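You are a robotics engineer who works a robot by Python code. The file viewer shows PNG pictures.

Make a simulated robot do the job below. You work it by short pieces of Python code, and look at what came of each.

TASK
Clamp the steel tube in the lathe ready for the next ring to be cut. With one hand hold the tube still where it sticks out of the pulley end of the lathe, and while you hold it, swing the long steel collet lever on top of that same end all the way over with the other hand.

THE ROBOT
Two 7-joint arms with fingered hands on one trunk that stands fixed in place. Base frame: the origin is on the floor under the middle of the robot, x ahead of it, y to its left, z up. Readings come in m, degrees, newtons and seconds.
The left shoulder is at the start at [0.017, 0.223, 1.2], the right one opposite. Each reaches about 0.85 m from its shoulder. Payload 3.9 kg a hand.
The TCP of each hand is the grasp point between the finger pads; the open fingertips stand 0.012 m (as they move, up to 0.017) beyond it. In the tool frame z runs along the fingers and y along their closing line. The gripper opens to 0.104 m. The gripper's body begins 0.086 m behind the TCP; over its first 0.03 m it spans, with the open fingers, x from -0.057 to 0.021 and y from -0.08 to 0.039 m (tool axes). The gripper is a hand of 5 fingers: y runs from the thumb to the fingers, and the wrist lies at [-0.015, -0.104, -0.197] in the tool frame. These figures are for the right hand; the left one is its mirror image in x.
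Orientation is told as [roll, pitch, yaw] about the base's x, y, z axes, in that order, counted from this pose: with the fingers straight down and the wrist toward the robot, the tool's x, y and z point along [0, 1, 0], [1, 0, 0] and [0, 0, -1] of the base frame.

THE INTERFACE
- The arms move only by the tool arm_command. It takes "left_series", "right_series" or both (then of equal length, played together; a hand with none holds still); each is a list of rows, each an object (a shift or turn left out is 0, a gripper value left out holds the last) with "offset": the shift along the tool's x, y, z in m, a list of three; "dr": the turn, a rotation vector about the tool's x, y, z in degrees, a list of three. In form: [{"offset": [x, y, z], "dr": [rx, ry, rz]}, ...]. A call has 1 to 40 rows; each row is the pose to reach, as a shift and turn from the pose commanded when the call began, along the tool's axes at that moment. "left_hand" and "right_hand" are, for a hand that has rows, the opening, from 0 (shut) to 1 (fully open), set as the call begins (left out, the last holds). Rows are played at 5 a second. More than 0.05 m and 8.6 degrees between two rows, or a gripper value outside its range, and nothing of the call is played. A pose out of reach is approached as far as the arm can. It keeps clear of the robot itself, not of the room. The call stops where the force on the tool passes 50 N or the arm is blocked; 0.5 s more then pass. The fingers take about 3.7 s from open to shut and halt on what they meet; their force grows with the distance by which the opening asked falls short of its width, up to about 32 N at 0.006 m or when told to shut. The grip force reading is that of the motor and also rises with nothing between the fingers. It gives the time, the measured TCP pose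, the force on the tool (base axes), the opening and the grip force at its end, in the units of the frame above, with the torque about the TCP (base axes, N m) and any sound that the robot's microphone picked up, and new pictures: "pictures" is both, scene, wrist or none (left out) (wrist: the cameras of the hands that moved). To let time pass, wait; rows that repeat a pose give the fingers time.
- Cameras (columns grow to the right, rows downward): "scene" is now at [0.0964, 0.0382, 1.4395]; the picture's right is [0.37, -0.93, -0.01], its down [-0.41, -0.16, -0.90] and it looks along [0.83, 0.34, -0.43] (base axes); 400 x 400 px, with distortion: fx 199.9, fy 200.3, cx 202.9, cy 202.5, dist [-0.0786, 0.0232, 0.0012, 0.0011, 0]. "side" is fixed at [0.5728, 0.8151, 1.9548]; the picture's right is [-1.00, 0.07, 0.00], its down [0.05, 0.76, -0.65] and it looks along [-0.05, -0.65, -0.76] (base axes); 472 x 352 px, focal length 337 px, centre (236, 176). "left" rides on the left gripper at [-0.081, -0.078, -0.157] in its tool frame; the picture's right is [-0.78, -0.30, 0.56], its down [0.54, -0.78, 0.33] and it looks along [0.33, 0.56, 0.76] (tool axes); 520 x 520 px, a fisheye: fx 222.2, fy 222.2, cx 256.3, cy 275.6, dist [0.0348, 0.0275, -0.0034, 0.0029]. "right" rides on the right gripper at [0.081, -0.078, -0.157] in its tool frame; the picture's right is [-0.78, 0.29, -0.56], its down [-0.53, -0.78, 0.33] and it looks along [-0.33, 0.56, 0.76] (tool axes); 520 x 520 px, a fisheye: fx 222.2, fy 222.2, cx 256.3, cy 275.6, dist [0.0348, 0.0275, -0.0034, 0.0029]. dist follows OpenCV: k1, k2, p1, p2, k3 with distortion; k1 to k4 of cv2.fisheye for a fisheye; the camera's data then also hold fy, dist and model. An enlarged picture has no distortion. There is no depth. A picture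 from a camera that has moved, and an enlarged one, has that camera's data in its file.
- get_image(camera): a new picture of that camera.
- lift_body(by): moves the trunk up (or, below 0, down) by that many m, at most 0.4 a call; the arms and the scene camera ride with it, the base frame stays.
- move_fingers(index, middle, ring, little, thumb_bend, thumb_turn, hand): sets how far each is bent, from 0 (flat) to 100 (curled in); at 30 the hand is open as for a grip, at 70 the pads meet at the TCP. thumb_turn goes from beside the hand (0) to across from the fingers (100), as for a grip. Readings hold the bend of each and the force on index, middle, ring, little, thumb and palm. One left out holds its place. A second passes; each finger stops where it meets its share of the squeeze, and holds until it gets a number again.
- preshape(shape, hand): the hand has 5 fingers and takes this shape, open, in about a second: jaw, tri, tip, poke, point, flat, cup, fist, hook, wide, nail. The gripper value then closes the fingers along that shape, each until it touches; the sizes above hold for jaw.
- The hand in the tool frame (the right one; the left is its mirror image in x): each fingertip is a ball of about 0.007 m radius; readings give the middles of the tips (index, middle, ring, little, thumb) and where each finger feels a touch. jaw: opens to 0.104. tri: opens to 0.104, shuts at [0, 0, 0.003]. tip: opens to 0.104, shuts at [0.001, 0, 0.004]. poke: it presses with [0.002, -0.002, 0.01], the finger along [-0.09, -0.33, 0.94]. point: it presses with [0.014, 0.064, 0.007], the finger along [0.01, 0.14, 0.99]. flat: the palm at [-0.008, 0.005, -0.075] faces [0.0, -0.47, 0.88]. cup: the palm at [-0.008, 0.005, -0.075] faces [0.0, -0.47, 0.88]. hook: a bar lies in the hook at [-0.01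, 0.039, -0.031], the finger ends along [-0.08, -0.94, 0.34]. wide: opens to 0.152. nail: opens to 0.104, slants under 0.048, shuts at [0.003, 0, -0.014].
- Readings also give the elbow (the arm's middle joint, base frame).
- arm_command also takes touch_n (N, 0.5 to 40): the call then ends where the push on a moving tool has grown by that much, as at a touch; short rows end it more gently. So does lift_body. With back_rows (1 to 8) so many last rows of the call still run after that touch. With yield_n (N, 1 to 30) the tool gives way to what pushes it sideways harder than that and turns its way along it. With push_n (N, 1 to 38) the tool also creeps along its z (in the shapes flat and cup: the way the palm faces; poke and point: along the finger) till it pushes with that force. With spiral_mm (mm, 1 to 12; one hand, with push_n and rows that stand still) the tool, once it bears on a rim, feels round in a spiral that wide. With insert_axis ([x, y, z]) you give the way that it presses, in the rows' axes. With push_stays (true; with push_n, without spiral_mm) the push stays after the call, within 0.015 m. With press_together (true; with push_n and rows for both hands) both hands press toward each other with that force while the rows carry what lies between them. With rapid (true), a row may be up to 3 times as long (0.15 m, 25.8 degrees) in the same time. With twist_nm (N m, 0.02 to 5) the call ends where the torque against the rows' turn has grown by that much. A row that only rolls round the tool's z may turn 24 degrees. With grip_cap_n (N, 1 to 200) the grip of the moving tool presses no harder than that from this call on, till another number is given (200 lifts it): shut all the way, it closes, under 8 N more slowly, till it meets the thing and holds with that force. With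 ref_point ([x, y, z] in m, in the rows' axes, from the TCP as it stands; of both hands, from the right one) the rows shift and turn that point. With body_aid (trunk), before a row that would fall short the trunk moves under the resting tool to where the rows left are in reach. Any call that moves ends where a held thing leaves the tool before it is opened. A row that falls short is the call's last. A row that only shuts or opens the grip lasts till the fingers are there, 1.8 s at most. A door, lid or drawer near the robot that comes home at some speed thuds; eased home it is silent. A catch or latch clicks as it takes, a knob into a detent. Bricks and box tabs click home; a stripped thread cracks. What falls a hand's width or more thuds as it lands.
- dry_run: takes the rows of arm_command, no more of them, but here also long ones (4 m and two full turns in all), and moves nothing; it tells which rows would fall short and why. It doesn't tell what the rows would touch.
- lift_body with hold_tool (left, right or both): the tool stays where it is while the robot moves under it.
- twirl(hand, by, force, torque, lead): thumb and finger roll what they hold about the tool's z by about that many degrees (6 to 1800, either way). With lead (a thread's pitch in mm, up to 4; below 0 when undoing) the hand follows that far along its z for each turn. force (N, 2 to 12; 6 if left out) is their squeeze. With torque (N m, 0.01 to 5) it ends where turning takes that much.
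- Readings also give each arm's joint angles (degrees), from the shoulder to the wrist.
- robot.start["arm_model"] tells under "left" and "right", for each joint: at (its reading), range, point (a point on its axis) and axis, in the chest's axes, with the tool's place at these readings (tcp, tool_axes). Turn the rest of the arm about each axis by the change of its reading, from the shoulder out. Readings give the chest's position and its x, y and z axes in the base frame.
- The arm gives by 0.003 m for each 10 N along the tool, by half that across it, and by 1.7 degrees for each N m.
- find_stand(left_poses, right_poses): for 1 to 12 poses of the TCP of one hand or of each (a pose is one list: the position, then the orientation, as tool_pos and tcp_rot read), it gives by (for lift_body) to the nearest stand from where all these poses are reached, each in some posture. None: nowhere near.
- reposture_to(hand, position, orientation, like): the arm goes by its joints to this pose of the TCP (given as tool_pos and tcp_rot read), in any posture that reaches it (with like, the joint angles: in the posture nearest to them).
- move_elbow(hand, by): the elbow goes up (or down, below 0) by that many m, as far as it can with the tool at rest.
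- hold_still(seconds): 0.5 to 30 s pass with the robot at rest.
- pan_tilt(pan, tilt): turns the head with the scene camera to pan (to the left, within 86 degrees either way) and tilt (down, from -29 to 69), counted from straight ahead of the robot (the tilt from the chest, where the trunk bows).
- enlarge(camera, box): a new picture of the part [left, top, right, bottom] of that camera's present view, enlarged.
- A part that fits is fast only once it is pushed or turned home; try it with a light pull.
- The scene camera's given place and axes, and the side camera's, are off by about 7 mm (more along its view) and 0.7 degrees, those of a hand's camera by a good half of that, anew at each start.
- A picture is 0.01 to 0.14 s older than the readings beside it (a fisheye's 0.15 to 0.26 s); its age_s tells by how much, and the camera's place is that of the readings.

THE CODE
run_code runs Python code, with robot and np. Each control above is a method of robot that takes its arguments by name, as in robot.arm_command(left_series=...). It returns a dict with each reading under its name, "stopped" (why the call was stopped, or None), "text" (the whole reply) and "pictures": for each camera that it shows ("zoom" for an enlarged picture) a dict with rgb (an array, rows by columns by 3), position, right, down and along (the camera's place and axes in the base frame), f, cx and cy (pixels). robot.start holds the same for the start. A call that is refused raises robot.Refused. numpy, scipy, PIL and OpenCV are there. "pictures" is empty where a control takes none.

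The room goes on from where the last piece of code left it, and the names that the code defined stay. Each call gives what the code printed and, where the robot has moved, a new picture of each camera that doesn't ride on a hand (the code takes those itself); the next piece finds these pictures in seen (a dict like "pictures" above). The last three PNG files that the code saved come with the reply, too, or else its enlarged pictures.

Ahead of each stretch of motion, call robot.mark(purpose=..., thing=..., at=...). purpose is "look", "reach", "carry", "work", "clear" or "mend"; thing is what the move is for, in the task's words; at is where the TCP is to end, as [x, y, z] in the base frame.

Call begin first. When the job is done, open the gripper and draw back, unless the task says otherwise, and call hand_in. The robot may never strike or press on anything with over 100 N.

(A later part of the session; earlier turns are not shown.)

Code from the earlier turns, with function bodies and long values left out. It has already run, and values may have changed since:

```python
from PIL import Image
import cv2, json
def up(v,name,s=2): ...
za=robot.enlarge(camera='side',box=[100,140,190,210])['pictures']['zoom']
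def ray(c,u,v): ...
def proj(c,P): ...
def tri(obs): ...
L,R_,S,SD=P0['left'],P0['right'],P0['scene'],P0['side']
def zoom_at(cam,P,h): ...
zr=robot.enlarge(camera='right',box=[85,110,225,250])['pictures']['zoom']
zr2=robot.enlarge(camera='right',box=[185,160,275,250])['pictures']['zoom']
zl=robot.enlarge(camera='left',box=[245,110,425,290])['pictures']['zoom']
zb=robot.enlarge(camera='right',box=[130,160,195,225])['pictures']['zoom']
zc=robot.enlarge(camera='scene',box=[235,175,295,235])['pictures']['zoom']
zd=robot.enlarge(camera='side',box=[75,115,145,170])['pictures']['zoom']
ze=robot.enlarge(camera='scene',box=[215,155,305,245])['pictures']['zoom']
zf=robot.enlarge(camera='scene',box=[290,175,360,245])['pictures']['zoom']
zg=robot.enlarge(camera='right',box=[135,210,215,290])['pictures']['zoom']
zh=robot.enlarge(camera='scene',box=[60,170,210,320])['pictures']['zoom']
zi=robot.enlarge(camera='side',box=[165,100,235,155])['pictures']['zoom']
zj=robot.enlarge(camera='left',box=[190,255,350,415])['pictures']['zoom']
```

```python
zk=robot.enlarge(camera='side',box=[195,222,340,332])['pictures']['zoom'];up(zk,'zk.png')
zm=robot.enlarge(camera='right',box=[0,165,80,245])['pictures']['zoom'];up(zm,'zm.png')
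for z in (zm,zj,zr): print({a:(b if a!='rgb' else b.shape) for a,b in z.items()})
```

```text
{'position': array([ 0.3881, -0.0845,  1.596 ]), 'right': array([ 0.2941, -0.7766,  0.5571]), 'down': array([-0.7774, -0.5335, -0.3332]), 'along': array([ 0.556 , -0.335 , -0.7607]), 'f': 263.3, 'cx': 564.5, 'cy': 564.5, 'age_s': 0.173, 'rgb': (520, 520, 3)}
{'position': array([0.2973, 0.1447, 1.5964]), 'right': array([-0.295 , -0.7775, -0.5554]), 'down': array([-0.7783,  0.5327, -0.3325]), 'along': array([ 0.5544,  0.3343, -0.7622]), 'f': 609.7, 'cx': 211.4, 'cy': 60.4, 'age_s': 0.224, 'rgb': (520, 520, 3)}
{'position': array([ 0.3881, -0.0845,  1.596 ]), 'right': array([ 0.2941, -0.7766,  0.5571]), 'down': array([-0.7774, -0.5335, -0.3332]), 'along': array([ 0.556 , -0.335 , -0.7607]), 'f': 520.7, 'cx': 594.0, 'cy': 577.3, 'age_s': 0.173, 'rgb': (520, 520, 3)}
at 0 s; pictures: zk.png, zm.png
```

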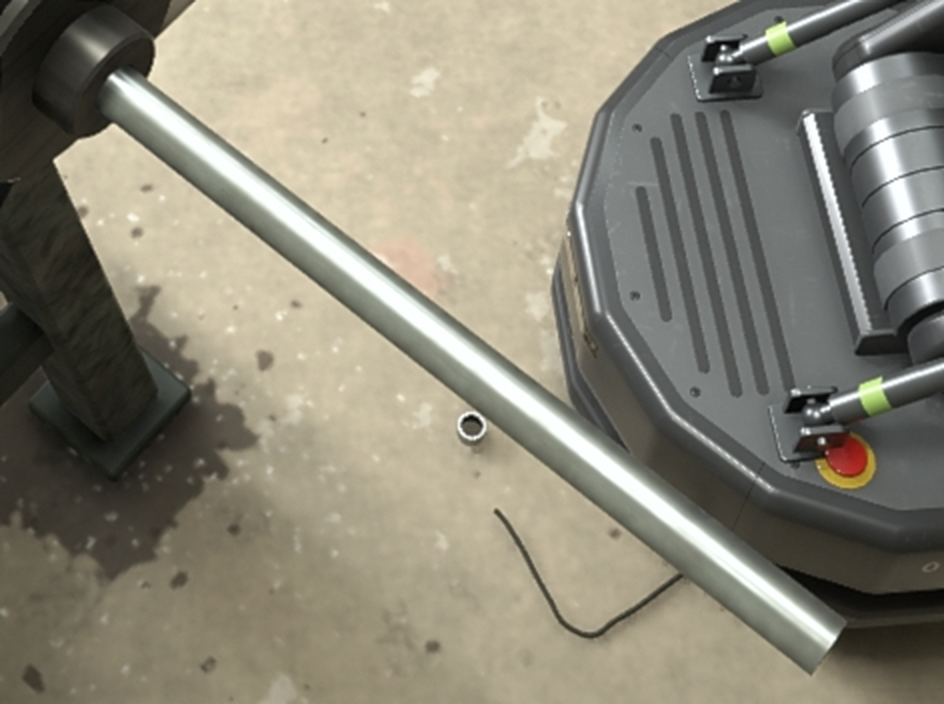

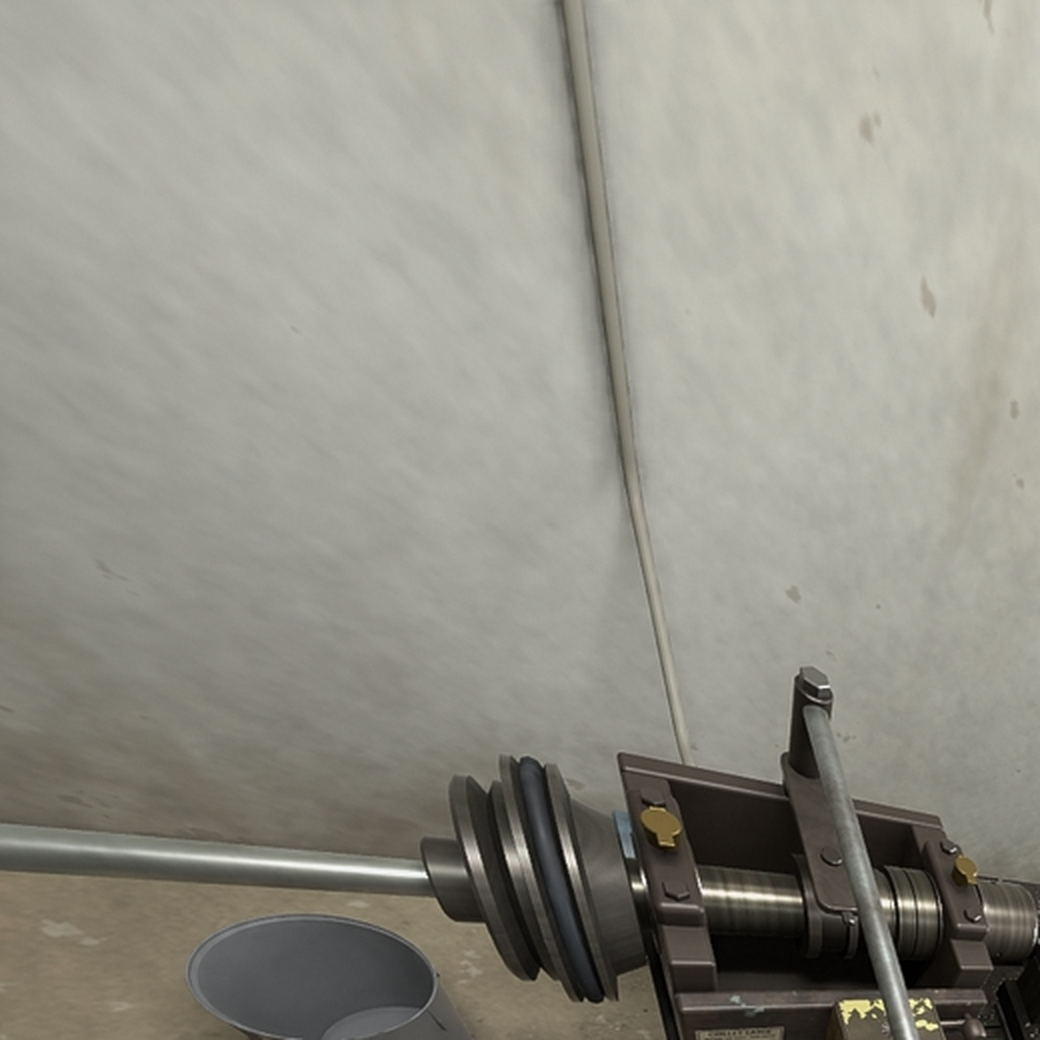

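```python
from scipy.optimize import least_squares
from scipy.spatial.transform import Rotation as Rot, Slerp
cams={'scene':S,'side':SD,'left':L,'right':R_}
def cname(c):
    return min(cams,key=lambda k:np.linalg.norm(cams[k]['position']-c['position']))
O={
'pivot':[(za,156,384),(zr,566,262),(zl,75,529),(ze,246,112)],
'oil1':[(za,790,545),(zr,262,547),(zl,197,745),(ze,118,394)],
'oil2':[(za,258,146),(zr,865,636),(zl,304,427),(ze,604,298)],
'pin':[(za,528,364),(zr,600,613),(zl,256,596),(ze,365,371)],
'FR':[(za,384,111),(zr,880,728),(zl,376,433)],
'BR':[(za,163,264),(zr,833,596),(zl,260,458)],
'FL':[(za,908,495),(zr,293,679),(zl,268,762),(ze,172,486)],
'BL':[(za,688,681),(zr,244,494),(zl,153,760),(ze,63,400)],
'star':[(za,847,185),(zl,519,596),(ze,660,652)],
'post2':[(zd,186,63),(zr2,912,474),(zl,483,135),(zf,537,177)],
'blk':[(zd,146,306),(zr2,698,353),(zl,391,246),(zf,300,197)],
'green':[(zd,599,279),(zr2,548,540),(zl,463,309),(zf,310,291)],
'lend':[(zf,400,476),(zg,555,740),(zi,652,227),(zl,778,461)],
'tin':[(zh,711,311),(zj,609,138),(zk,118,93),(zm,432,877)],
'tend':[(zh,66,465),(zj,358,888),(zk,829,648)],
'ring':[(zk,472,425),(L,811,684),(R_,192,711)],
'estop':[(zk,848,455),(L,810,792),(R_,88,773)],
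}
names=list(O); cn=list(cams)
obs=[(i,cn.index(cname(c)),ray(c,u/2,v/2)[1],3 if c in (None,) else (0.003 if c.get('model') else 0.0008)) for i,k in enumerate(names) for c,u,v in O[k]]
X0=np.array([tri([(c,u/2,v/2) for c,u,v in O[k]])[0] for k in names])
sp=np.array([.005,.005,.003,.003]); sr=np.radians([.45,.45,.27,.27])
def res(p):
    X=p[24:].reshape(-1,3); C=p[:24].reshape(4,6); r=[]
    for i,j,d,s in obs:
        dd=Rot.from_rotvec(C[j,3:]).apply(d); q=X[i]-cams[cn[j]]['position']-C[j,:3]
        r+=list(np.cross(q/np.linalg.norm(q),dd)/s)
    r+=list((C[:,:3]/sp[:,None]).ravel())+list((C[:,3:]/sr[:,None]).ravel())
    g=lambda k:X[names.index(k)]
    r+=[(g('oil1')[2]-g('oil2')[2])/.0005,(g('FL')[2]-g('BL')[2])/.0005,(g('FR')[2]-g('BR')[2])/.0005,(g('FL')[2]-g('FR')[2])/.0005,(g('tin')[2]-g('tend')[2])/.002]
    return np.array(r)
sol=least_squares(res,np.r_[np.zeros(24),X0.ravel()],loss='soft_l1')
C=sol.x[:24].reshape(4,6);X=dict(zip(names,sol.x[24:].reshape(-1,3)))
print(np.sqrt(np.mean(sol.fun**2)))
for j in range(4): print(cn[j],C[j,:3],np.degrees(C[j,3:]))
for i,k in enumerate(names): print(k,X[k],X0[i])
az=lambda v:np.degrees(np.arctan2(v[1],v[0]))
print('tube az',az(X['tend']-X['tin']),'lathe az',az(X['oil1']-X['oil2']),az(X['tend']-X['oil2']),'lever az',az(X['pivot']-X['lend']),az(X['pivot']-X['pin']),np.linalg.norm((X['pivot']-X['lend'])[:2]))
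def cray(c,u,v):
    j=cn.index(cname(c));o,d=ray(c,u/2,v/2);return o+C[j,:3],Rot.from_rotvec(C[j,3:]).apply(d)
def linedist(o,d,A,B):
    n=np.cross(d,B-A);n/=np.linalg.norm(n);return (o-A)@n
print('tube r',[linedist(*cray(*a),X['tin'],X['tend']) for a in [(zk,846,623),(zk,812,674),(zh,62,444),(zh,70,486)]])
A=X['pivot'].copy();A[2]=X['lend'][2]
print('lever r',[linedist(*cray(*a),A,X['lend']) for a in [(zg,291,0),(zg,413,0),(zg,484,645),(zg,575,628),(ze,275,155),(ze,262,198),(zf,335,403),(zf,312,462)]])
```

```text
0.6984797639242256
scene [-0.0102 -0.0073  0.0047] [ 0.2337 -0.0967  0.2608]
side [ 0.0001  0.0007 -0.0072] [-0.0657 -0.5055  0.1136]
left [-0.0014  0.      0.0053] [ 0.4434 -0.0203 -0.054 ]
right [ 0.0087  0.0014 -0.0038] [-0.2937 -0.2894 -0.3097]
pivot [0.8796 0.18   1.2233] [0.8706 0.1794 1.2242]
oil1 [0.7137 0.1917 1.1478] [0.7037 0.1905 1.1522]
oil2 [0.8964 0.0123 1.1477] [0.8859 0.014  1.1507]
pin [0.8021 0.105  1.1365] [0.7916 0.1054 1.1405]
FR [ 0.8652 -0.0212  1.1274] [ 0.8534 -0.0192  1.1331]
BR [0.9285 0.0425 1.1273] [0.9177 0.0438 1.1309]
FL [0.6821 0.1598 1.1273] [0.6719 0.159  1.1328]
BL [0.7458 0.2245 1.1272] [0.7356 0.2229 1.1312]
star [ 0.7144 -0.0248  1.0748] [ 0.7047 -0.0222  1.0824]
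post2 [ 1.0777 -0.2244  1.1092] [ 1.0653 -0.2196  1.1129]
blk [ 1.0791 -0.1413  1.0885] [ 1.0666 -0.1375  1.0921]
green [ 0.9441 -0.129   1.099 ] [ 0.9321 -0.1248  1.1038]
lend [ 0.5932 -0.0913  1.1978] [ 0.5835 -0.0868  1.2045]
tin [0.6161 0.2912 1.057 ] [0.6064 0.2878 1.0638]
tend [0.3431 0.5615 1.0579] [0.3414 0.5548 1.0593]
ring [0.3499 0.0421 0.002 ] [0.3382 0.0426 0.0249]
estop [0.0843 0.1888 0.2549] [0.0734 0.1874 0.2682]
tube az 135.2835193792897 lathe az 135.50991850826276 135.20885051351226 lever az 43.451681449539926 44.0667007724396 0.39446673993596204
tube r [np.float64(-0.012077615758911602), np.float64(0.011588419817247559), np.float64(0.01181467951766183), np.float64(-0.01187990162720049)]
lever r [np.float64(0.009020506328860365), np.float64(-0.010756064505657784), np.float64(0.006728907412127097), np.float64(-0.008040068173749498), np.float64(-0.01142089315350561), np.float64(0.00849753420682466), np.float64(-0.008037989749576249), np.float64(0.006619277924476627)]
at 0 s; pictures: none, as the robot has not moved
```

```python
R0=np.array([[0,1,0],[1,0,0],[0,0,-1.]]).T
UP=np.array([0,0,1.])
def Rfrom(rpy): return Rot.from_euler('xyz',rpy,degrees=True).as_matrix()@R0
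def rpy(Rm): return Rot.from_matrix(Rm@R0.T).as_euler('xyz',degrees=True)
def pose(r,h): return np.array(r[h+'_tool_pos']),Rfrom(r[h+'_tcp_rot'])
def rows(p0,Ra,poses):
    return [{'offset':[float(x) for x in Ra.T@(p-p0)],'dr':[float(x) for x in Rot.from_matrix(Ra.T@Rm).as_rotvec(degrees=True)]} for p,Rm in poses]
def tubeR(azd,t):
    a=np.radians(azd);t=np.radians(t);u=np.array([np.cos(a),np.sin(a),0]);n=np.cross(u,UP)
    return np.c_[u,n*np.cos(t)+UP*np.sin(t),n*np.sin(t)-UP*np.cos(t)]
def leverpose(piv,azd,rad=0.32,t=30,ph=20,deep=0.006):
    a=np.radians(azd);t=np.radians(t);ph=np.radians(ph)
    e=np.array([np.cos(a),np.sin(a),0]);r=np.cross(e,UP)
    y=r*np.cos(ph)-UP*np.sin(ph);zp=-r*np.sin(ph)-UP*np.cos(ph);z=e*np.sin(t)+zp*np.cos(t)
    return piv-e*rad+z*deep,np.c_[np.cross(y,z),y,z]
piv=np.array([0.876,0.180,1.200]);az0=43.4
RL=tubeR(135.3,35);tin=np.array([0.613,0.290,1.059]);gL=tin+RL[:,0]*0.19+RL[:,2]*0.004
print(gL,rpy(RL),np.linalg.det(RL))
st=robot.start
pl,Rl=pose(st,'left');pr,Rr=pose(st,'right')
gR,RR=leverpose(piv,az0);print(gR,rpy(RR))
lp=[(gL-RL[:,2]*0.07,RL),(gL,RL)]+[(gL,RL)]*4
rp=[(gR-RR[:,2]*0.07,RR),(gR,RR)]+[leverpose(piv,az0-a) for a in (10,20,30,40)]
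d=robot.dry_run(left_series=rows(pl,Rl,lp),right_series=rows(pr,Rr,rp));print(d['text'])
wl=gL+RL@[0.015,-0.104,-0.197];cl=gL+RL@[-0.081,-0.078,-0.157];print('L wrist',wl,'cam',cl)
for p,Rm in rp: print(p,'wrist',p+Rm@[-0.015,-0.104,-0.197],'cam',p+Rm@[0.081,-0.078,-0.157])
for a in (20,30,40): print(leverpose(piv,az0-a,rad=.395,deep=0)[0])
```

```text
[0.4796 0.4253 1.0557] [  0.  -35.   45.3] 0.9999999999999999
[ 0.6445 -0.0365  1.1951] [ 30.   20.  -46.6]
right hand would fall short: row 6 (row 6: the arm would meet the robot's body; short by 0.025 m and 4.0 degrees; no clear posture reaches the last pose from here; it does with the tool turned by [13.0, -2.0, 7.0] degrees about the base axes; with body_aid the robot looks for a place from which the rows are in reach)
left fingertips at the last pose, as now bent (base frame): [[0.519, 0.455, 1.087], [0.507, 0.468, 1.087], [0.494, 0.479, 1.091], [0.474, 0.48, 1.105], [0.446, 0.39, 1.021]]
right fingertips at the last pose, as now bent (base frame): [[0.569, 0.109, 1.177], [0.554, 0.11, 1.168], [0.537, 0.111, 1.163], [0.515, 0.109, 1.173], [0.556, 0.219, 1.215]]
L wrist [0.3295 0.295  1.1574] cam [0.4289 0.2589 1.1396]
[ 0.6333 -0.0756  1.2521] wrist [ 0.5234 -0.1218  1.4409] cam [ 0.6183 -0.072   1.4446]
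[ 0.6445 -0.0365  1.1951] wrist [ 0.5346 -0.0826  1.384 ] cam [ 0.6295 -0.0329  1.3876]
[0.6104 0.007  1.1951] wrist [ 0.4942 -0.0194  1.384 ] cam [0.5963 0.0132 1.3876]
[0.5844 0.0557 1.1951] wrist [0.4654 0.0499 1.384 ] cam [0.5716 0.0643 1.3876]
[0.5672 0.1083 1.1951] wrist [0.449  0.1232 1.384 ] cam [0.5561 0.1189 1.3876]
[0.5595 0.163  1.1951] wrist [0.4457 0.1982 1.384 ] cam [0.5503 0.1754 1.3876]
[0.5135 0.0231 1.2   ]
[0.4918 0.0885 1.2   ]
[0.4817 0.1566 1.2   ]
at 0 s; pictures: scene, side
```

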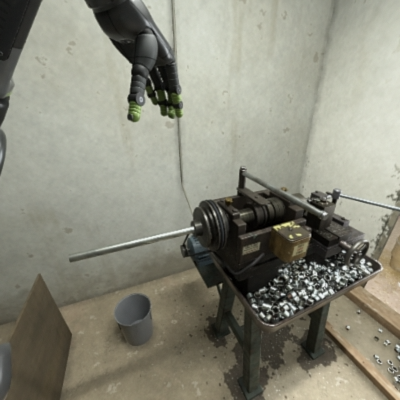

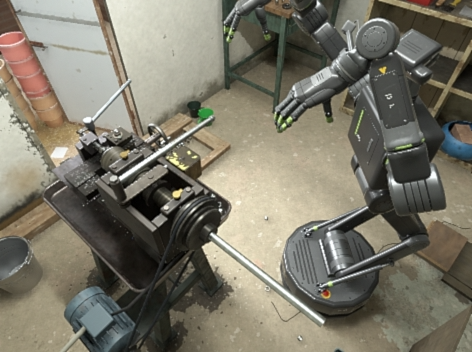

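```python
for s,tl in ((0.19,35),(0.24,35),(0.21,50)):
  for t,ph,rad in ((30,20,.32),(30,35,.32),(20,25,.32),(40,30,.32),(30,5,.32)):
    RLx=tubeR(135.3,tl);g=tin+RLx[:,0]*s+RLx[:,2]*0.004
    g2,R2=leverpose(piv,az0,rad,t,ph)
    sw=(10,20,30,35,40,45,50)
    lp=[(g-RLx[:,2]*0.07,RLx),(g,RLx)]+[(g,RLx)]*len(sw)
    rp=[(g2-R2[:,2]*0.07,R2),(g2,R2)]+[leverpose(piv,az0-a,rad,t,ph) for a in sw]
    d=robot.dry_run(left_series=rows(pl,Rl,lp),right_series=rows(pr,Rr,rp))
    print(s,tl,t,ph,'|',[l[:170] for l in d['text'].split('\n') if 'fingertips' not in l])
print(d.keys())
```

```text
0.19 35 30 20 | ["right hand would fall short: row 7, 8, 9 (row 7: the arm would meet the robot's body; short by 0.025 m and 4.0 degrees; no clear posture reaches the last pose from here; "]
0.19 35 30 35 | ['right hand would fall short: row 8, 9 (row 8: joint 2 at its end (1 is at the shoulder); short by 0.017 m and 3.0 degrees; no clear posture reaches the last pose from her']
0.19 35 20 25 | ["right hand would fall short: row 6, 7, 8, 9 (row 6: the arm would meet the robot's body; short by 0.006 m and 1.0 degrees; no clear posture reaches the last pose from her"]
0.19 35 40 30 | ["right hand would fall short: row 8, 9 (row 8: the arm would meet the robot's body; short by 0.021 m and 4.0 degrees; no clear posture reaches the last pose from here; it "]
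0.19 35 30 5 | ["right hand would fall short: row 6, 7, 8, 9 (row 6: the arm would meet the robot's body; short by 0.023 m and 4.0 degrees; no clear posture reaches the last pose from her"]
0.24 35 30 20 | ["right hand would fall short: row 7, 8, 9 (row 7: the arm would meet the robot's body; short by 0.025 m and 4.0 degrees; no clear posture reaches the last pose from here; "]
0.24 35 30 35 | ['right hand would fall short: row 8, 9 (row 8: joint 2 at its end (1 is at the shoulder); short by 0.017 m and 3.0 degrees; no clear posture reaches the last pose from her']
0.24 35 20 25 | ["right hand would fall short: row 6, 7, 8, 9 (row 6: the arm would meet the robot's body; short by 0.006 m and 1.0 degrees; no clear posture reaches the last pose from her"]
0.24 35 40 30 | ["right hand would fall short: row 8, 9 (row 8: the arm would meet the robot's body; short by 0.021 m and 4.0 degrees; no clear posture reaches the last pose from here; it "]
0.24 35 30 5 | ["right hand would fall short: row 6, 7, 8, 9 (row 6: the arm would meet the robot's body; short by 0.023 m and 4.0 degrees; no clear posture reaches the last pose from her"]
0.21 50 30 20 | ["right hand would fall short: row 7, 8, 9 (row 7: the arm would meet the robot's body; short by 0.025 m and 4.0 degrees; no clear posture reaches the last pose from here; "]
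0.21 50 30 35 | ['right hand would fall short: row 8, 9 (row 8: joint 2 at its end (1 is at the shoulder); short by 0.017 m and 3.0 degrees; no clear posture reaches the last pose from her']
0.21 50 20 25 | ["right hand would fall short: row 6, 7, 8, 9 (row 6: the arm would meet the robot's body; short by 0.006 m and 1.0 degrees; no clear posture reaches the last pose from her"]
0.21 50 40 30 | ["right hand would fall short: row 8, 9 (row 8: the arm would meet the robot's body; short by 0.021 m and 4.0 degrees; no clear posture reaches the last pose from here; it "]
0.21 50 30 5 | ["right hand would fall short: row 6, 7, 8, 9 (row 6: the arm would meet the robot's body; short by 0.023 m and 4.0 degrees; no clear posture reaches the last pose from her"]
dict_keys(['stopped', 'text', 'right hand would fall short', 'left fingertips at the last pose, as now bent (base frame)', 'right fingertips at the last pose, as now bent (base frame)', 'pictures'])
at 0 s; pictures: scene, side
```

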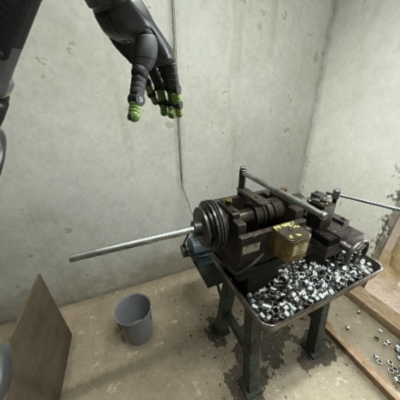

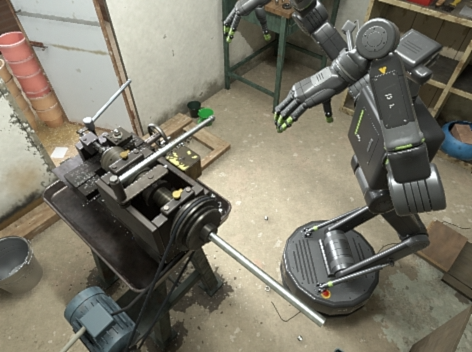

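```python
LP=dict(rad=0.32,t=35,ph=33,deep=0.006)
gR,RR=leverpose(piv,az0,**LP)
def bez(p0,Ra,c,p1,Rb,n,rotend=0.9):
    sl=Slerp([0,1],Rot.from_matrix([Ra,Rb]));out=[]
    ss=lambda x:x*x*(3-2*x)
    for i in range(1,n+1):
        s=ss(i/n);out.append(((1-s)**2*p0+2*s*(1-s)*c+s*s*p1,sl(ss(min(1,i/n/rotend))).as_matrix()))
    return out
preL=gL-RL[:,2]*0.06;preR=gR-RR[:,2]*0.07
lp=bez(pl,Rl,preL-RL[:,2]*0.12,preL,RL,18);rp=bez(pr,Rr,preR-RR[:,2]*0.10,preR,RR,18)
print(max(np.linalg.norm(a[0]-b[0]) for a,b in zip(lp,lp[1:])))
sw=(10,20,30,35,40)
d=robot.dry_run(left_series=rows(pl,Rl,lp+[(gL,RL)]*6),right_series=rows(pr,Rr,rp+[(gR,RR)]+[leverpose(piv,az0-a,**LP) for a in sw]));print(d['text'])
if 'fall short' not in d['text']:
    robot.mark(purpose='reach',thing='steel tube (left hand) and collet lever (right hand)',at=[float(x) for x in gL])
    r=robot.arm_command(left_series=rows(pl,Rl,lp),right_series=rows(pr,Rr,rp),left_hand=0.7,right_hand=0.7,pictures='wrist')
    print(r['text']);cmdL=lp[-1];cmdR=rp[-1]
    L1=robot.get_image(camera='left')['pictures']['left'];R1=robot.get_image(camera='right')['pictures']['right']
    up(L1,'l.png');up(R1,'r.png')
```

```text
0.03435146515473319
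every row is in reach
left fingertips at the last pose, as now bent (base frame): [[0.519, 0.455, 1.087], [0.507, 0.468, 1.087], [0.494, 0.479, 1.091], [0.474, 0.48, 1.105], [0.446, 0.39, 1.021]]
right fingertips at the last pose, as now bent (base frame): [[0.569, 0.115, 1.167], [0.555, 0.12, 1.157], [0.539, 0.122, 1.152], [0.516, 0.119, 1.159], [0.557, 0.215, 1.228]]
clock: 4.8
left_tool_pos: [0.4557, 0.4004, 1.1032]
left_tcp_rot: [-0.1, -35.0, 45.2]
left_force: [-0.6, 0.7, 0.7]
left_moment: [0.05, 0.01, 0.03]
left_opening: 0.0728
left_grip_force: 0.0
left_shape: jaw
left_bend: [42.0, 42.0, 42.0, 43.0, 42.0, 99.0]
left_finger forces: [0.1, 0.0, 0.1, 0.0, 0.0, 0.0]
left_fingertips: [[-0.0058, 0.0431, 0.0034], [0.0112, 0.0427, 0.0042], [0.0265, 0.0437, -0.0005], [0.0417, 0.0453, -0.014], [-0.0003, -0.0439, 0.0039]]
left_joint angles: [114.0, 69.2, -114.1, 132.6, 24.5, -103.4, 102.5]
left_elbow: [0.1448, 0.5208, 1.2497]
right_tool_pos: [0.6355, -0.0848, 1.2452]
right_tcp_rot: [35.0, 33.0, -46.4]
right_force: [-0.3, 0.2, 0.3]
right_moment: [0.02, -0.01, 0.01]
right_opening: 0.0728
right_grip_force: 0.1
right_shape: jaw
right_bend: [42.0, 42.0, 42.0, 43.0, 42.0, 99.0]
right_finger forces: [0.0, 0.0, 0.0, 0.1, 0.1, 0.0]
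right_fingertips: [[0.006, 0.0429, 0.0037], [-0.0112, 0.0426, 0.0043], [-0.0268, 0.0439, 0.0003], [-0.0423, 0.0457, -0.0143], [0.0003, -0.0447, 0.0039]]
right_joint angles: [110.9, 21.2, -80.5, 56.0, -89.3, 85.5, -76.3]
right_elbow: [0.3079, -0.3271, 1.3104]
left joints allow a turn about the tool's z of: [270.0, -60.0]
right joints allow a turn about the tool's z of: [30.0, -90.0]
trunk travel left (down, up): [-0.315, 0.076]
chest position: [-0.0208, 0.0013, 1.2018]
chest axes: [[0.9997, 0.0, -0.0237], [0.0, 1.0, -0.001], [0.0237, 0.001, 0.9997]]
head pan, tilt: [21.9, 24.5]
at 5 s; pictures: scene, side, l.png, r.png
```

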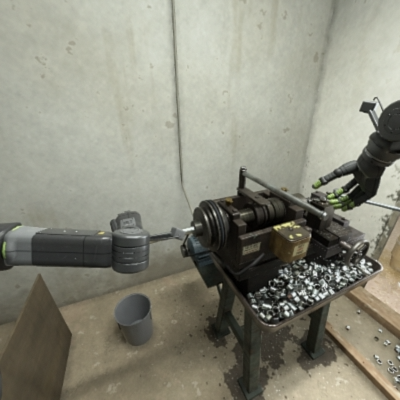

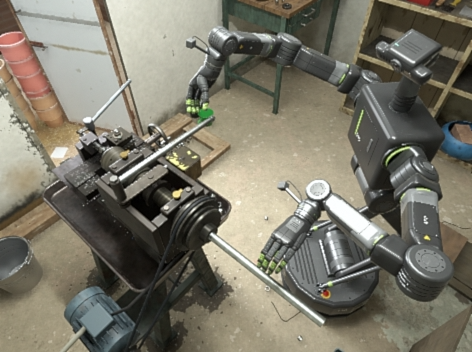

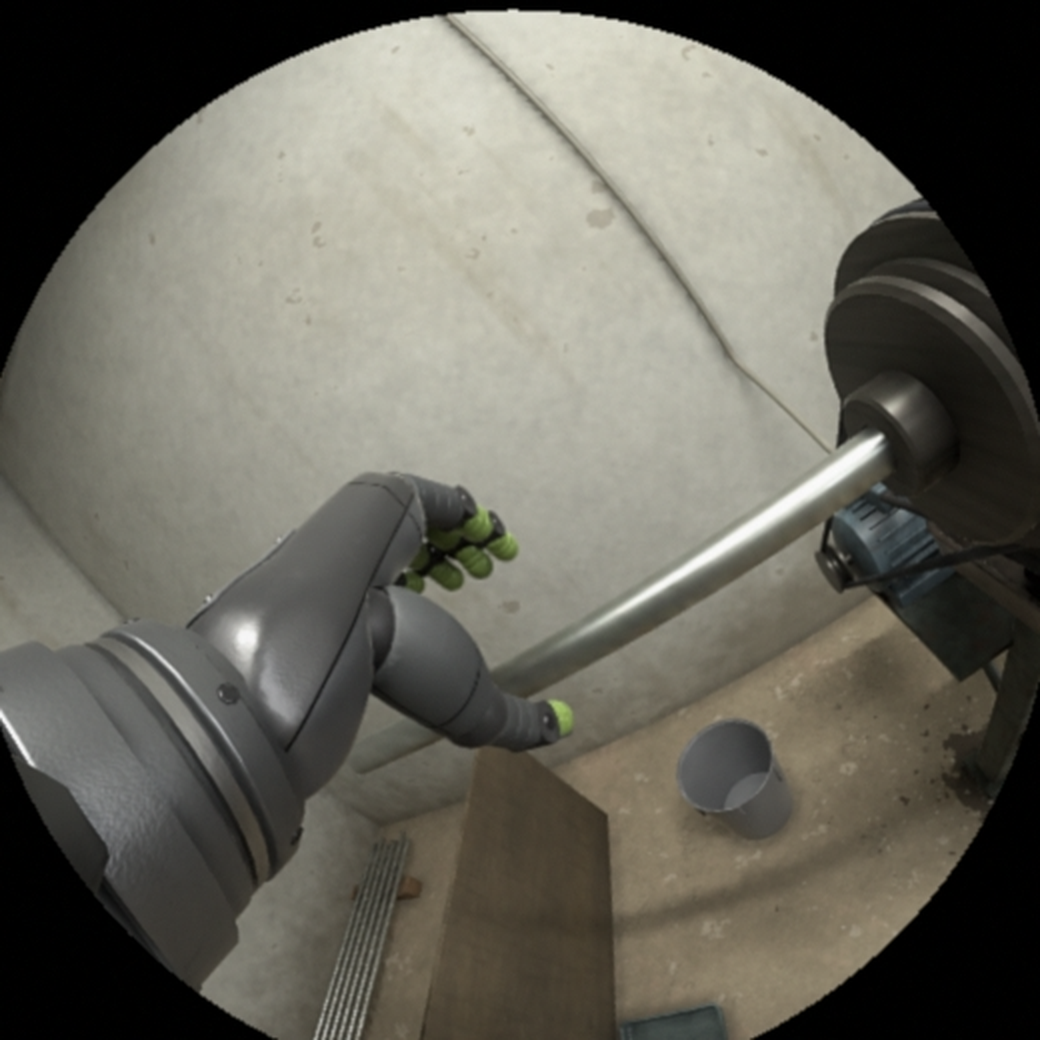

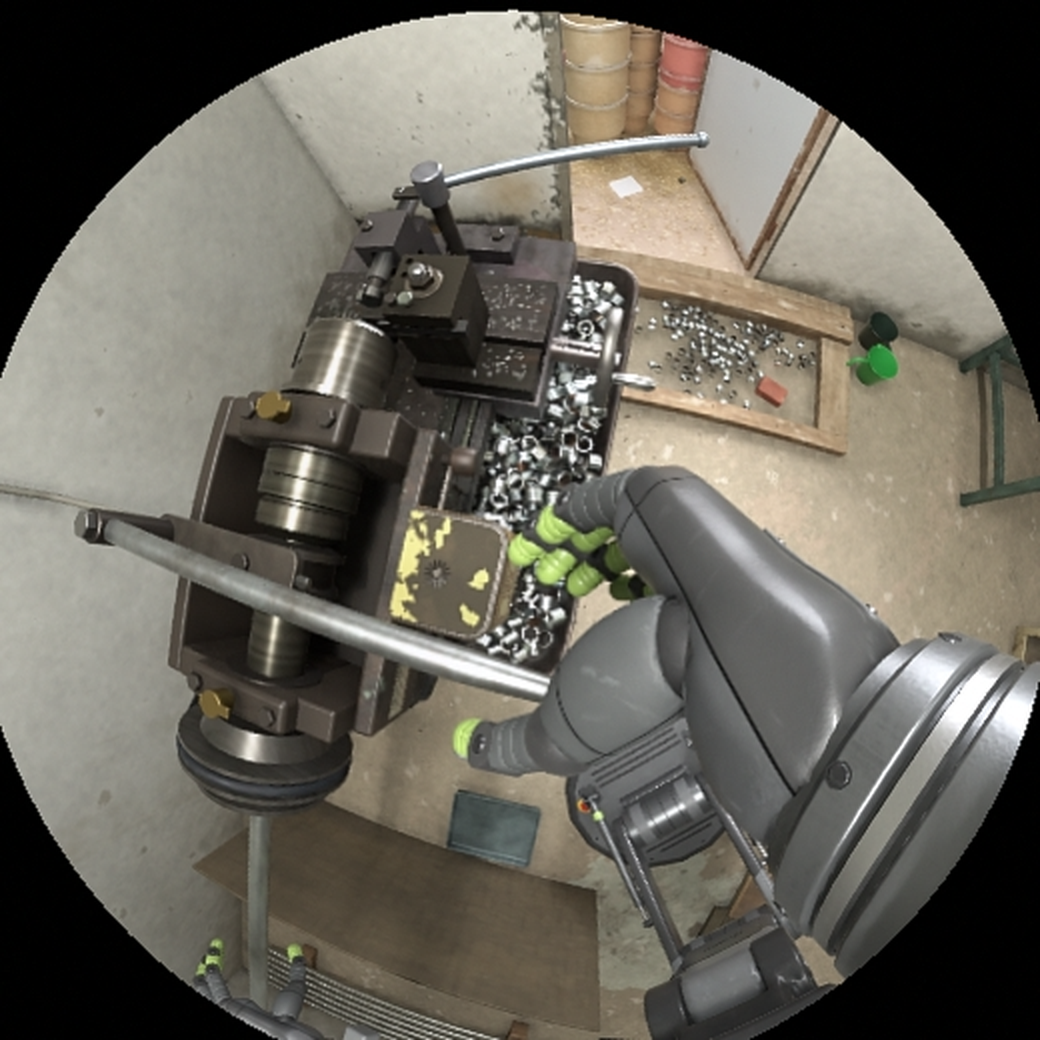

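```python
def tips(r,h):
    p,Rm=pose(r,h);return np.array([p+Rm@t for t in r[h+'_fingertips']])
TL,TR=tips(r,'left'),tips(r,'right');r1=r
def over(c,pts,name,s=2):
    im=np.array(Image.fromarray(c['rgb']).resize((c['rgb'].shape[1]*s,c['rgb'].shape[0]*s),Image.LANCZOS))
    for P in pts:
        u,v=proj(c,P)*s
        if abs(u)<5000 and abs(v)<5000: cv2.circle(im,(int(round(u)),int(round(v))),3,(255,0,0),-1)
    Image.fromarray(im).save(name)
e0=np.array([np.cos(np.radians(az0)),np.sin(np.radians(az0)),0])
bars=[piv-e0*s for s in np.arange(0,.4,.04)]+[tin+RL[:,0]*s for s in np.arange(0,.39,.038)]
ya=robot.enlarge(camera='scene',box=[295,160,375,240])['pictures']['zoom'];over(ya,list(TR)+bars,'ya.png')
yb=robot.enlarge(camera='side',box=[235,240,315,300])['pictures']['zoom'];over(yb,list(TL)+bars,'yb.png')
yc=robot.enlarge(camera='side',box=[160,85,240,145])['pictures']['zoom'];over(yc,list(TR)+bars,'yc.png')
```

```text
at 5 s; pictures: ya.png, yb.png, yc.png
```

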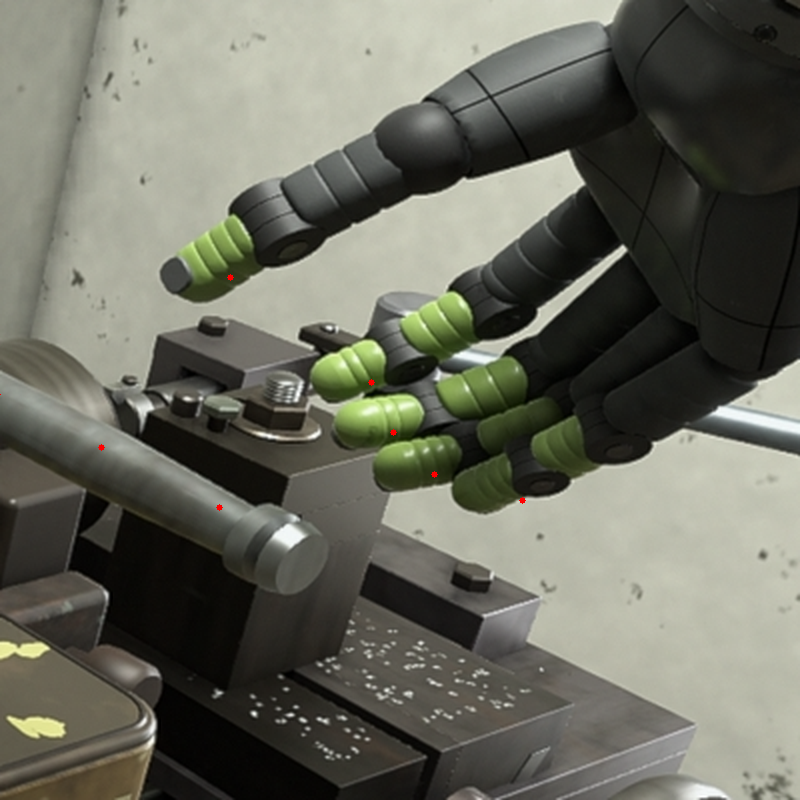

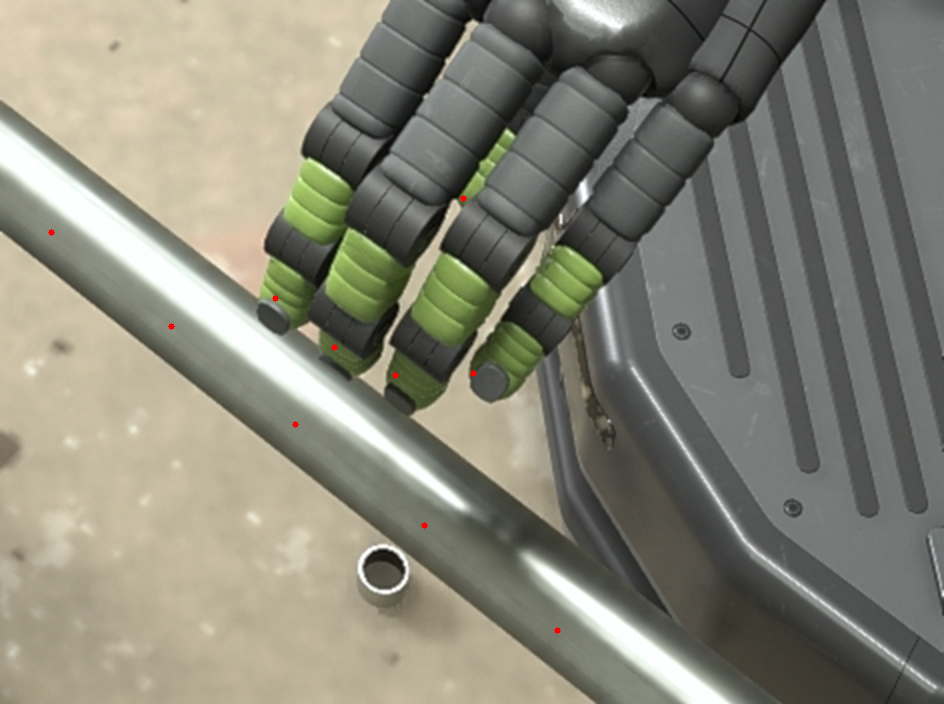

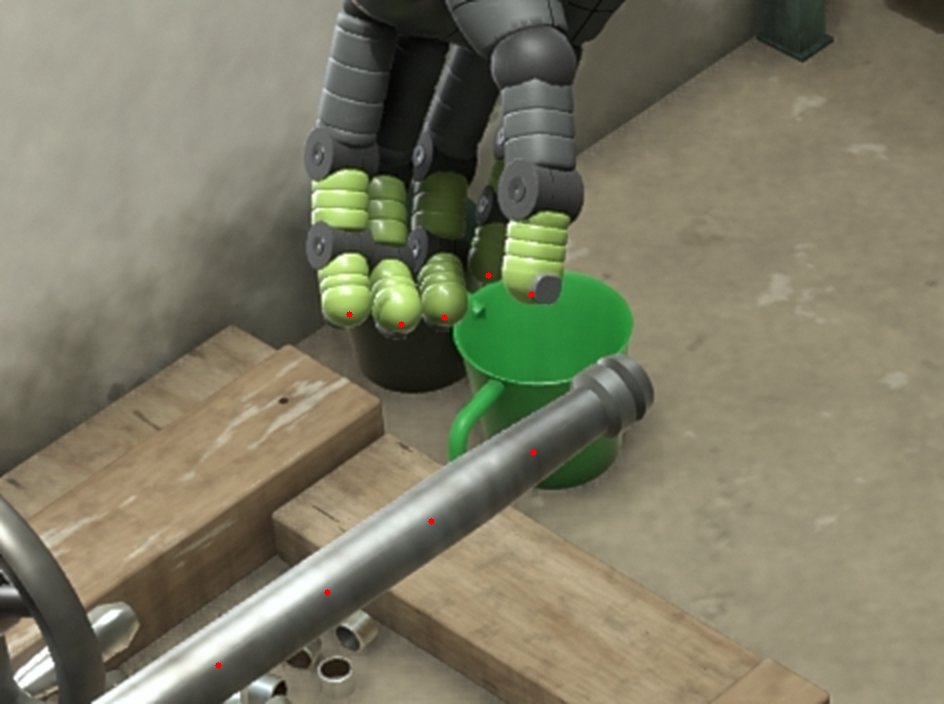

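```python
over(L1,list(TL)+bars,'l.png');over(R1,list(TL)+list(TR)+bars,'r.png')
yd=robot.enlarge(camera='right',box=[80,185,270,375])['pictures']['zoom'];up(yd,'yd.png')
```

```text
at 5 s; pictures: l.png, r.png, yd.png
```

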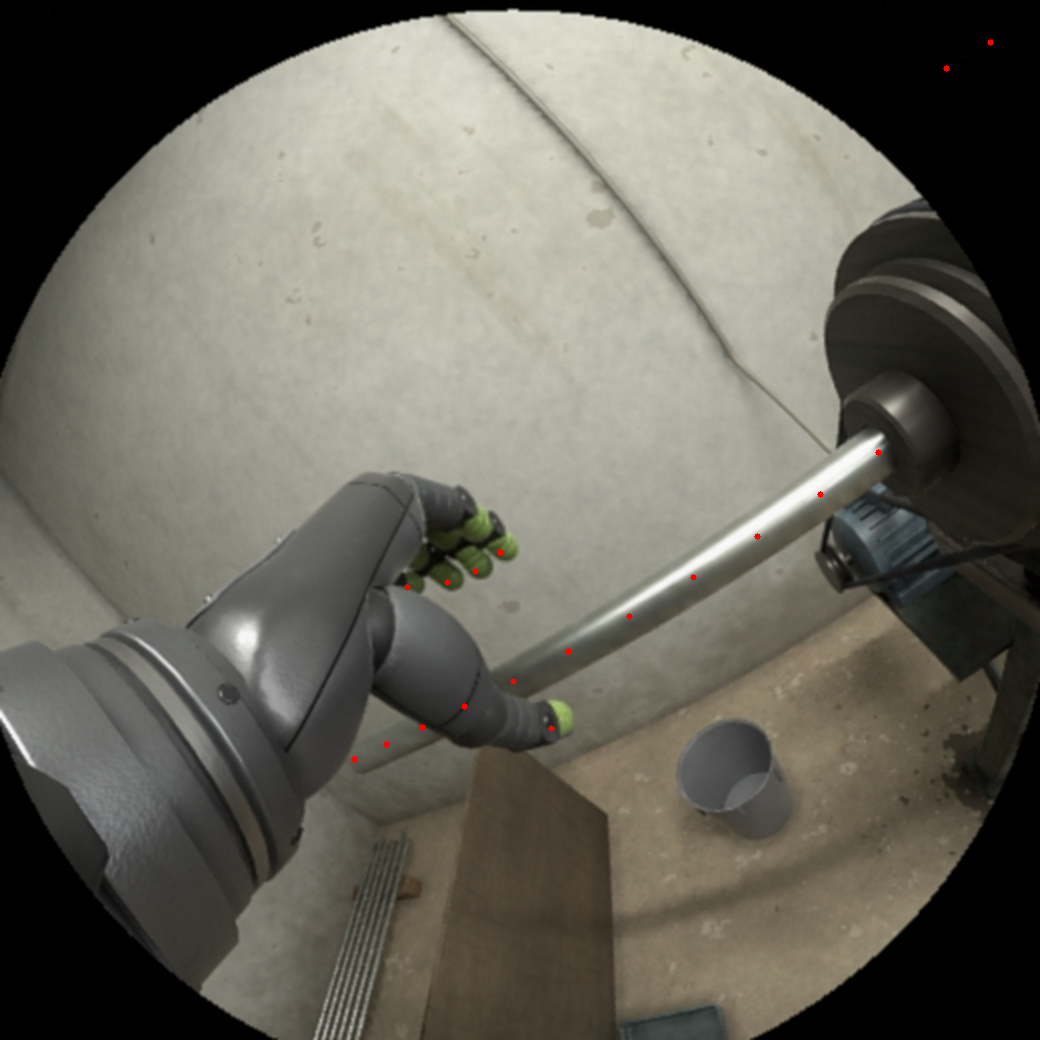

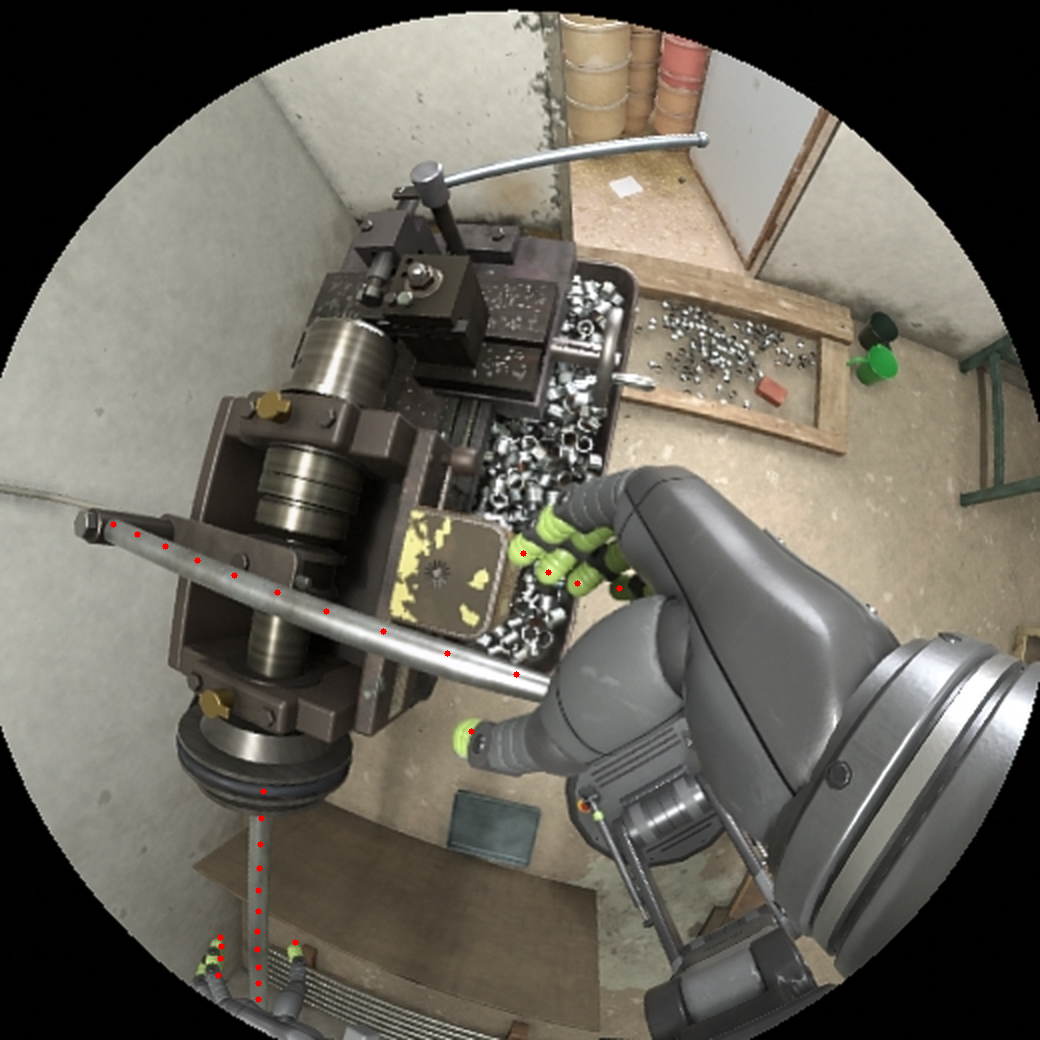

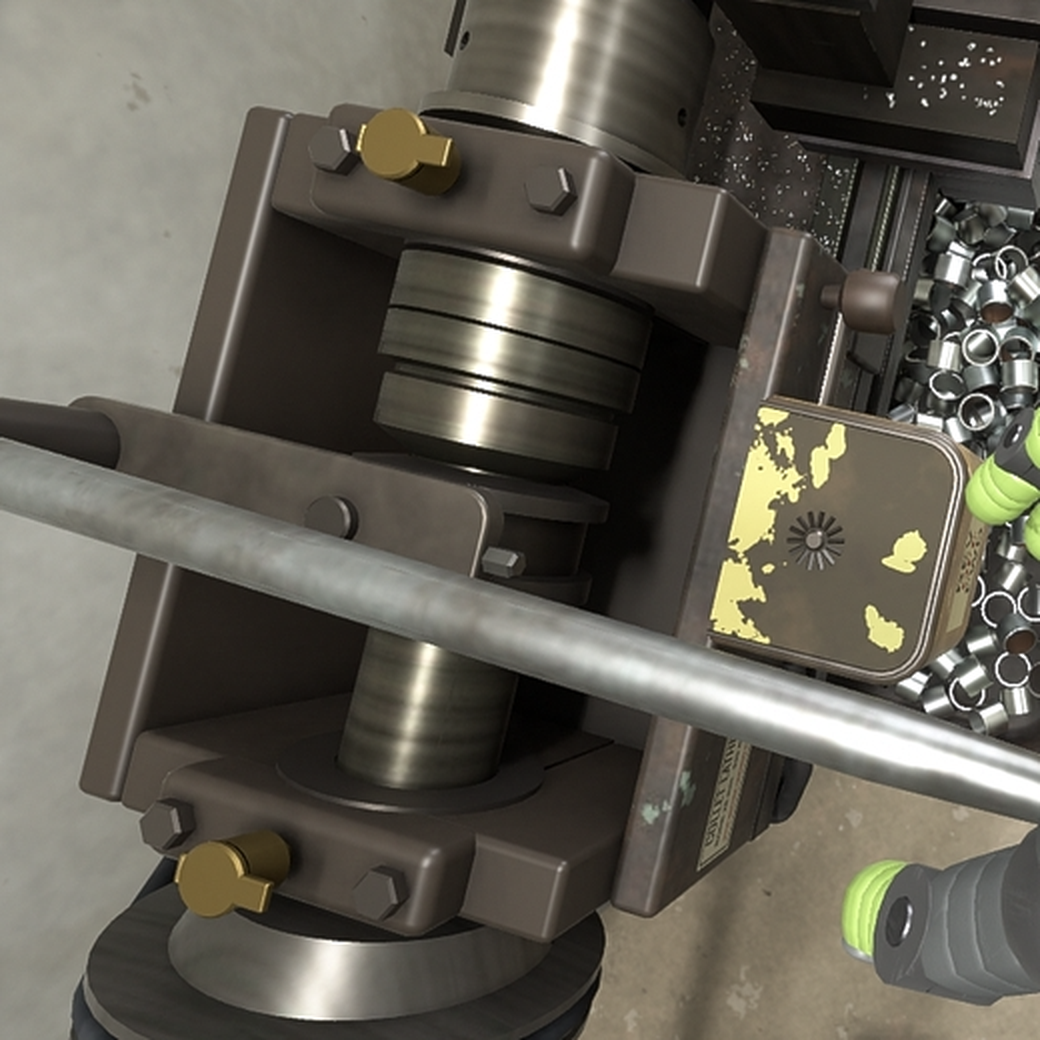

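```python
O2={k:[(cname(c),c,u,v) for c,u,v in o] for k,o in O.items()}
for k,(u,v) in dict(oil1=(209,880),oil2=(392,144),pin=(328,517),FR=(545,190),BR=(326,149),FL=(376,893),BL=(161,827),star=(812,541)).items(): O2[k].append(('right',yd,u,v))
O2['pivot'].append(('right',R1,84,526));O2['post2'].append(('right',R1,426,171));O2['green'].append(('right',R1,404,297));O2['estop'].append(('right',R1,584,805))
O2['tin'].append(('left',L1,879,450));O2['tend'].append(('left',L1,354,758))
known=[('scene',ya,333,378,TR[0]),('scene',ya,356,425,TR[1]),('scene',ya,397,467,TR[2]),('scene',ya,476,490,TR[3]),('scene',ya,193,277,TR[4]),
('side',yc,346,303,TR[0]),('side',yc,397,311,TR[1]),('side',yc,443,303,TR[2]),('side',yc,530,280,TR[4]),
('side',yb,283,301,TL[0]),('side',yb,345,350,TL[1]),('side',yb,412,383,TL[2]),('side',yb,495,372,TL[3]),
('left',L1,507,548,TL[0]),('left',L1,481,567,TL[1]),('left',L1,451,578,TL[2]),('left',L1,561,718,TL[4]),
('right',R1,521,553,TR[0]),('right',R1,548,572,TR[1]),('right',R1,579,584,TR[2]),('right',R1,466,738,TR[4]),
('right',R1,216,946,TL[0]),('right',R1,295,950,TL[4])]
Rc=lambda c:np.c_[c['right'],c['down'],c['along']]
ob2=[(i,cn.index(n),c['position'],Rc(c),ray(c,u/2,v/2)[1],0.004 if c.get('model') else 0.0012,None) for i,k in enumerate(names) for n,c,u,v in O2[k]]
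ob2+=[(None,cn.index(n),c['position'],Rc(c),ray(c,u/2,v/2)[1],0.002/np.linalg.norm(P-c['position']),P) for n,c,u,v,P in known]
def res2(p):
    X=p[24:].reshape(-1,3); C=p[:24].reshape(4,6); r=[]
    for i,j,o,Rm,d,s,P in ob2:
        dd=d+np.cross(Rm@C[j,3:],d); q=(X[i] if P is None else P)-o-Rm@C[j,:3]
        r+=list(np.cross(q/np.linalg.norm(q),dd)/s)
    r+=list((C[:,:3]/(sp[:,None]*[1,1,1.6])).ravel())+list((C[:,3:]/sr[:,None]).ravel())
    g=lambda k:X[names.index(k)]
    r+=[(g('oil1')[2]-g('oil2')[2])/.0005,(g('FL')[2]-g('BL')[2])/.0005,(g('FR')[2]-g('BR')[2])/.0005,(g('FL')[2]-g('FR')[2])/.0005,(g('tin')[2]-g('tend')[2])/.002]
    return np.array(r)
s2=least_squares(res2,np.r_[np.zeros(24),sol.x[24:]],loss='soft_l1',max_nfev=25)
C2=s2.x[:24].reshape(4,6);X2=dict(zip(names,s2.x[24:].reshape(-1,3)))
print(np.sqrt(np.mean(s2.fun**2)))
for j in range(4): print(cn[j],C2[j,:3],np.degrees(C2[j,3:]))
for k in names: print(k,X2[k],X[k])
print('tube az',az(X2['tend']-X2['tin']),'lever az',az(X2['pivot']-X2['lend']))
```

```text
0.5366952010370042
scene [ 0.0033  0.0027 -0.0159] [ 0.2036 -0.2836  0.0985]
side [0.004  0.0008 0.0116] [-0.05   -0.3558  0.3712]
left [-0.0016  0.0015 -0.0058] [-0.0673 -0.086   0.332 ]
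right [-0.0007 -0.0006  0.0071] [0.0396 0.3274 0.2603]
pivot [0.8715 0.1767 1.2247] [0.8796 0.18   1.2233]
oil1 [0.707 0.189 1.15 ] [0.7137 0.1917 1.1478]
oil2 [0.888  0.0103 1.1498] [0.8964 0.0123 1.1477]
pin [0.7958 0.1026 1.1377] [0.8021 0.105  1.1365]
FR [ 0.8557 -0.022   1.1302] [ 0.8652 -0.0212  1.1274]
BR [0.9192 0.0416 1.1303] [0.9285 0.0425 1.1273]
FL [0.6757 0.157  1.1295] [0.6821 0.1598 1.1273]
BL [0.7384 0.2213 1.1295] [0.7458 0.2245 1.1272]
star [ 0.7067 -0.0261  1.0776] [ 0.7144 -0.0248  1.0748]
post2 [ 1.0666 -0.2244  1.112 ] [ 1.0777 -0.2244  1.1092]
blk [ 1.0683 -0.1419  1.0914] [ 1.0791 -0.1413  1.0885]
green [ 0.9351 -0.1297  1.1015] [ 0.9441 -0.129   1.099 ]
lend [ 0.5875 -0.0925  1.1989] [ 0.5932 -0.0913  1.1978]
tin [0.6101 0.2876 1.0597] [0.6161 0.2912 1.057 ]
tend [0.3393 0.557  1.0603] [0.3431 0.5615 1.0579]
ring [0.3444 0.0415 0.0075] [0.3499 0.0421 0.002 ]
estop [0.0804 0.1878 0.2579] [0.0843 0.1888 0.2549]
tube az 135.14547569498728 lever az 43.4722332680542
at 5 s; pictures: none, as the robot has not moved
```

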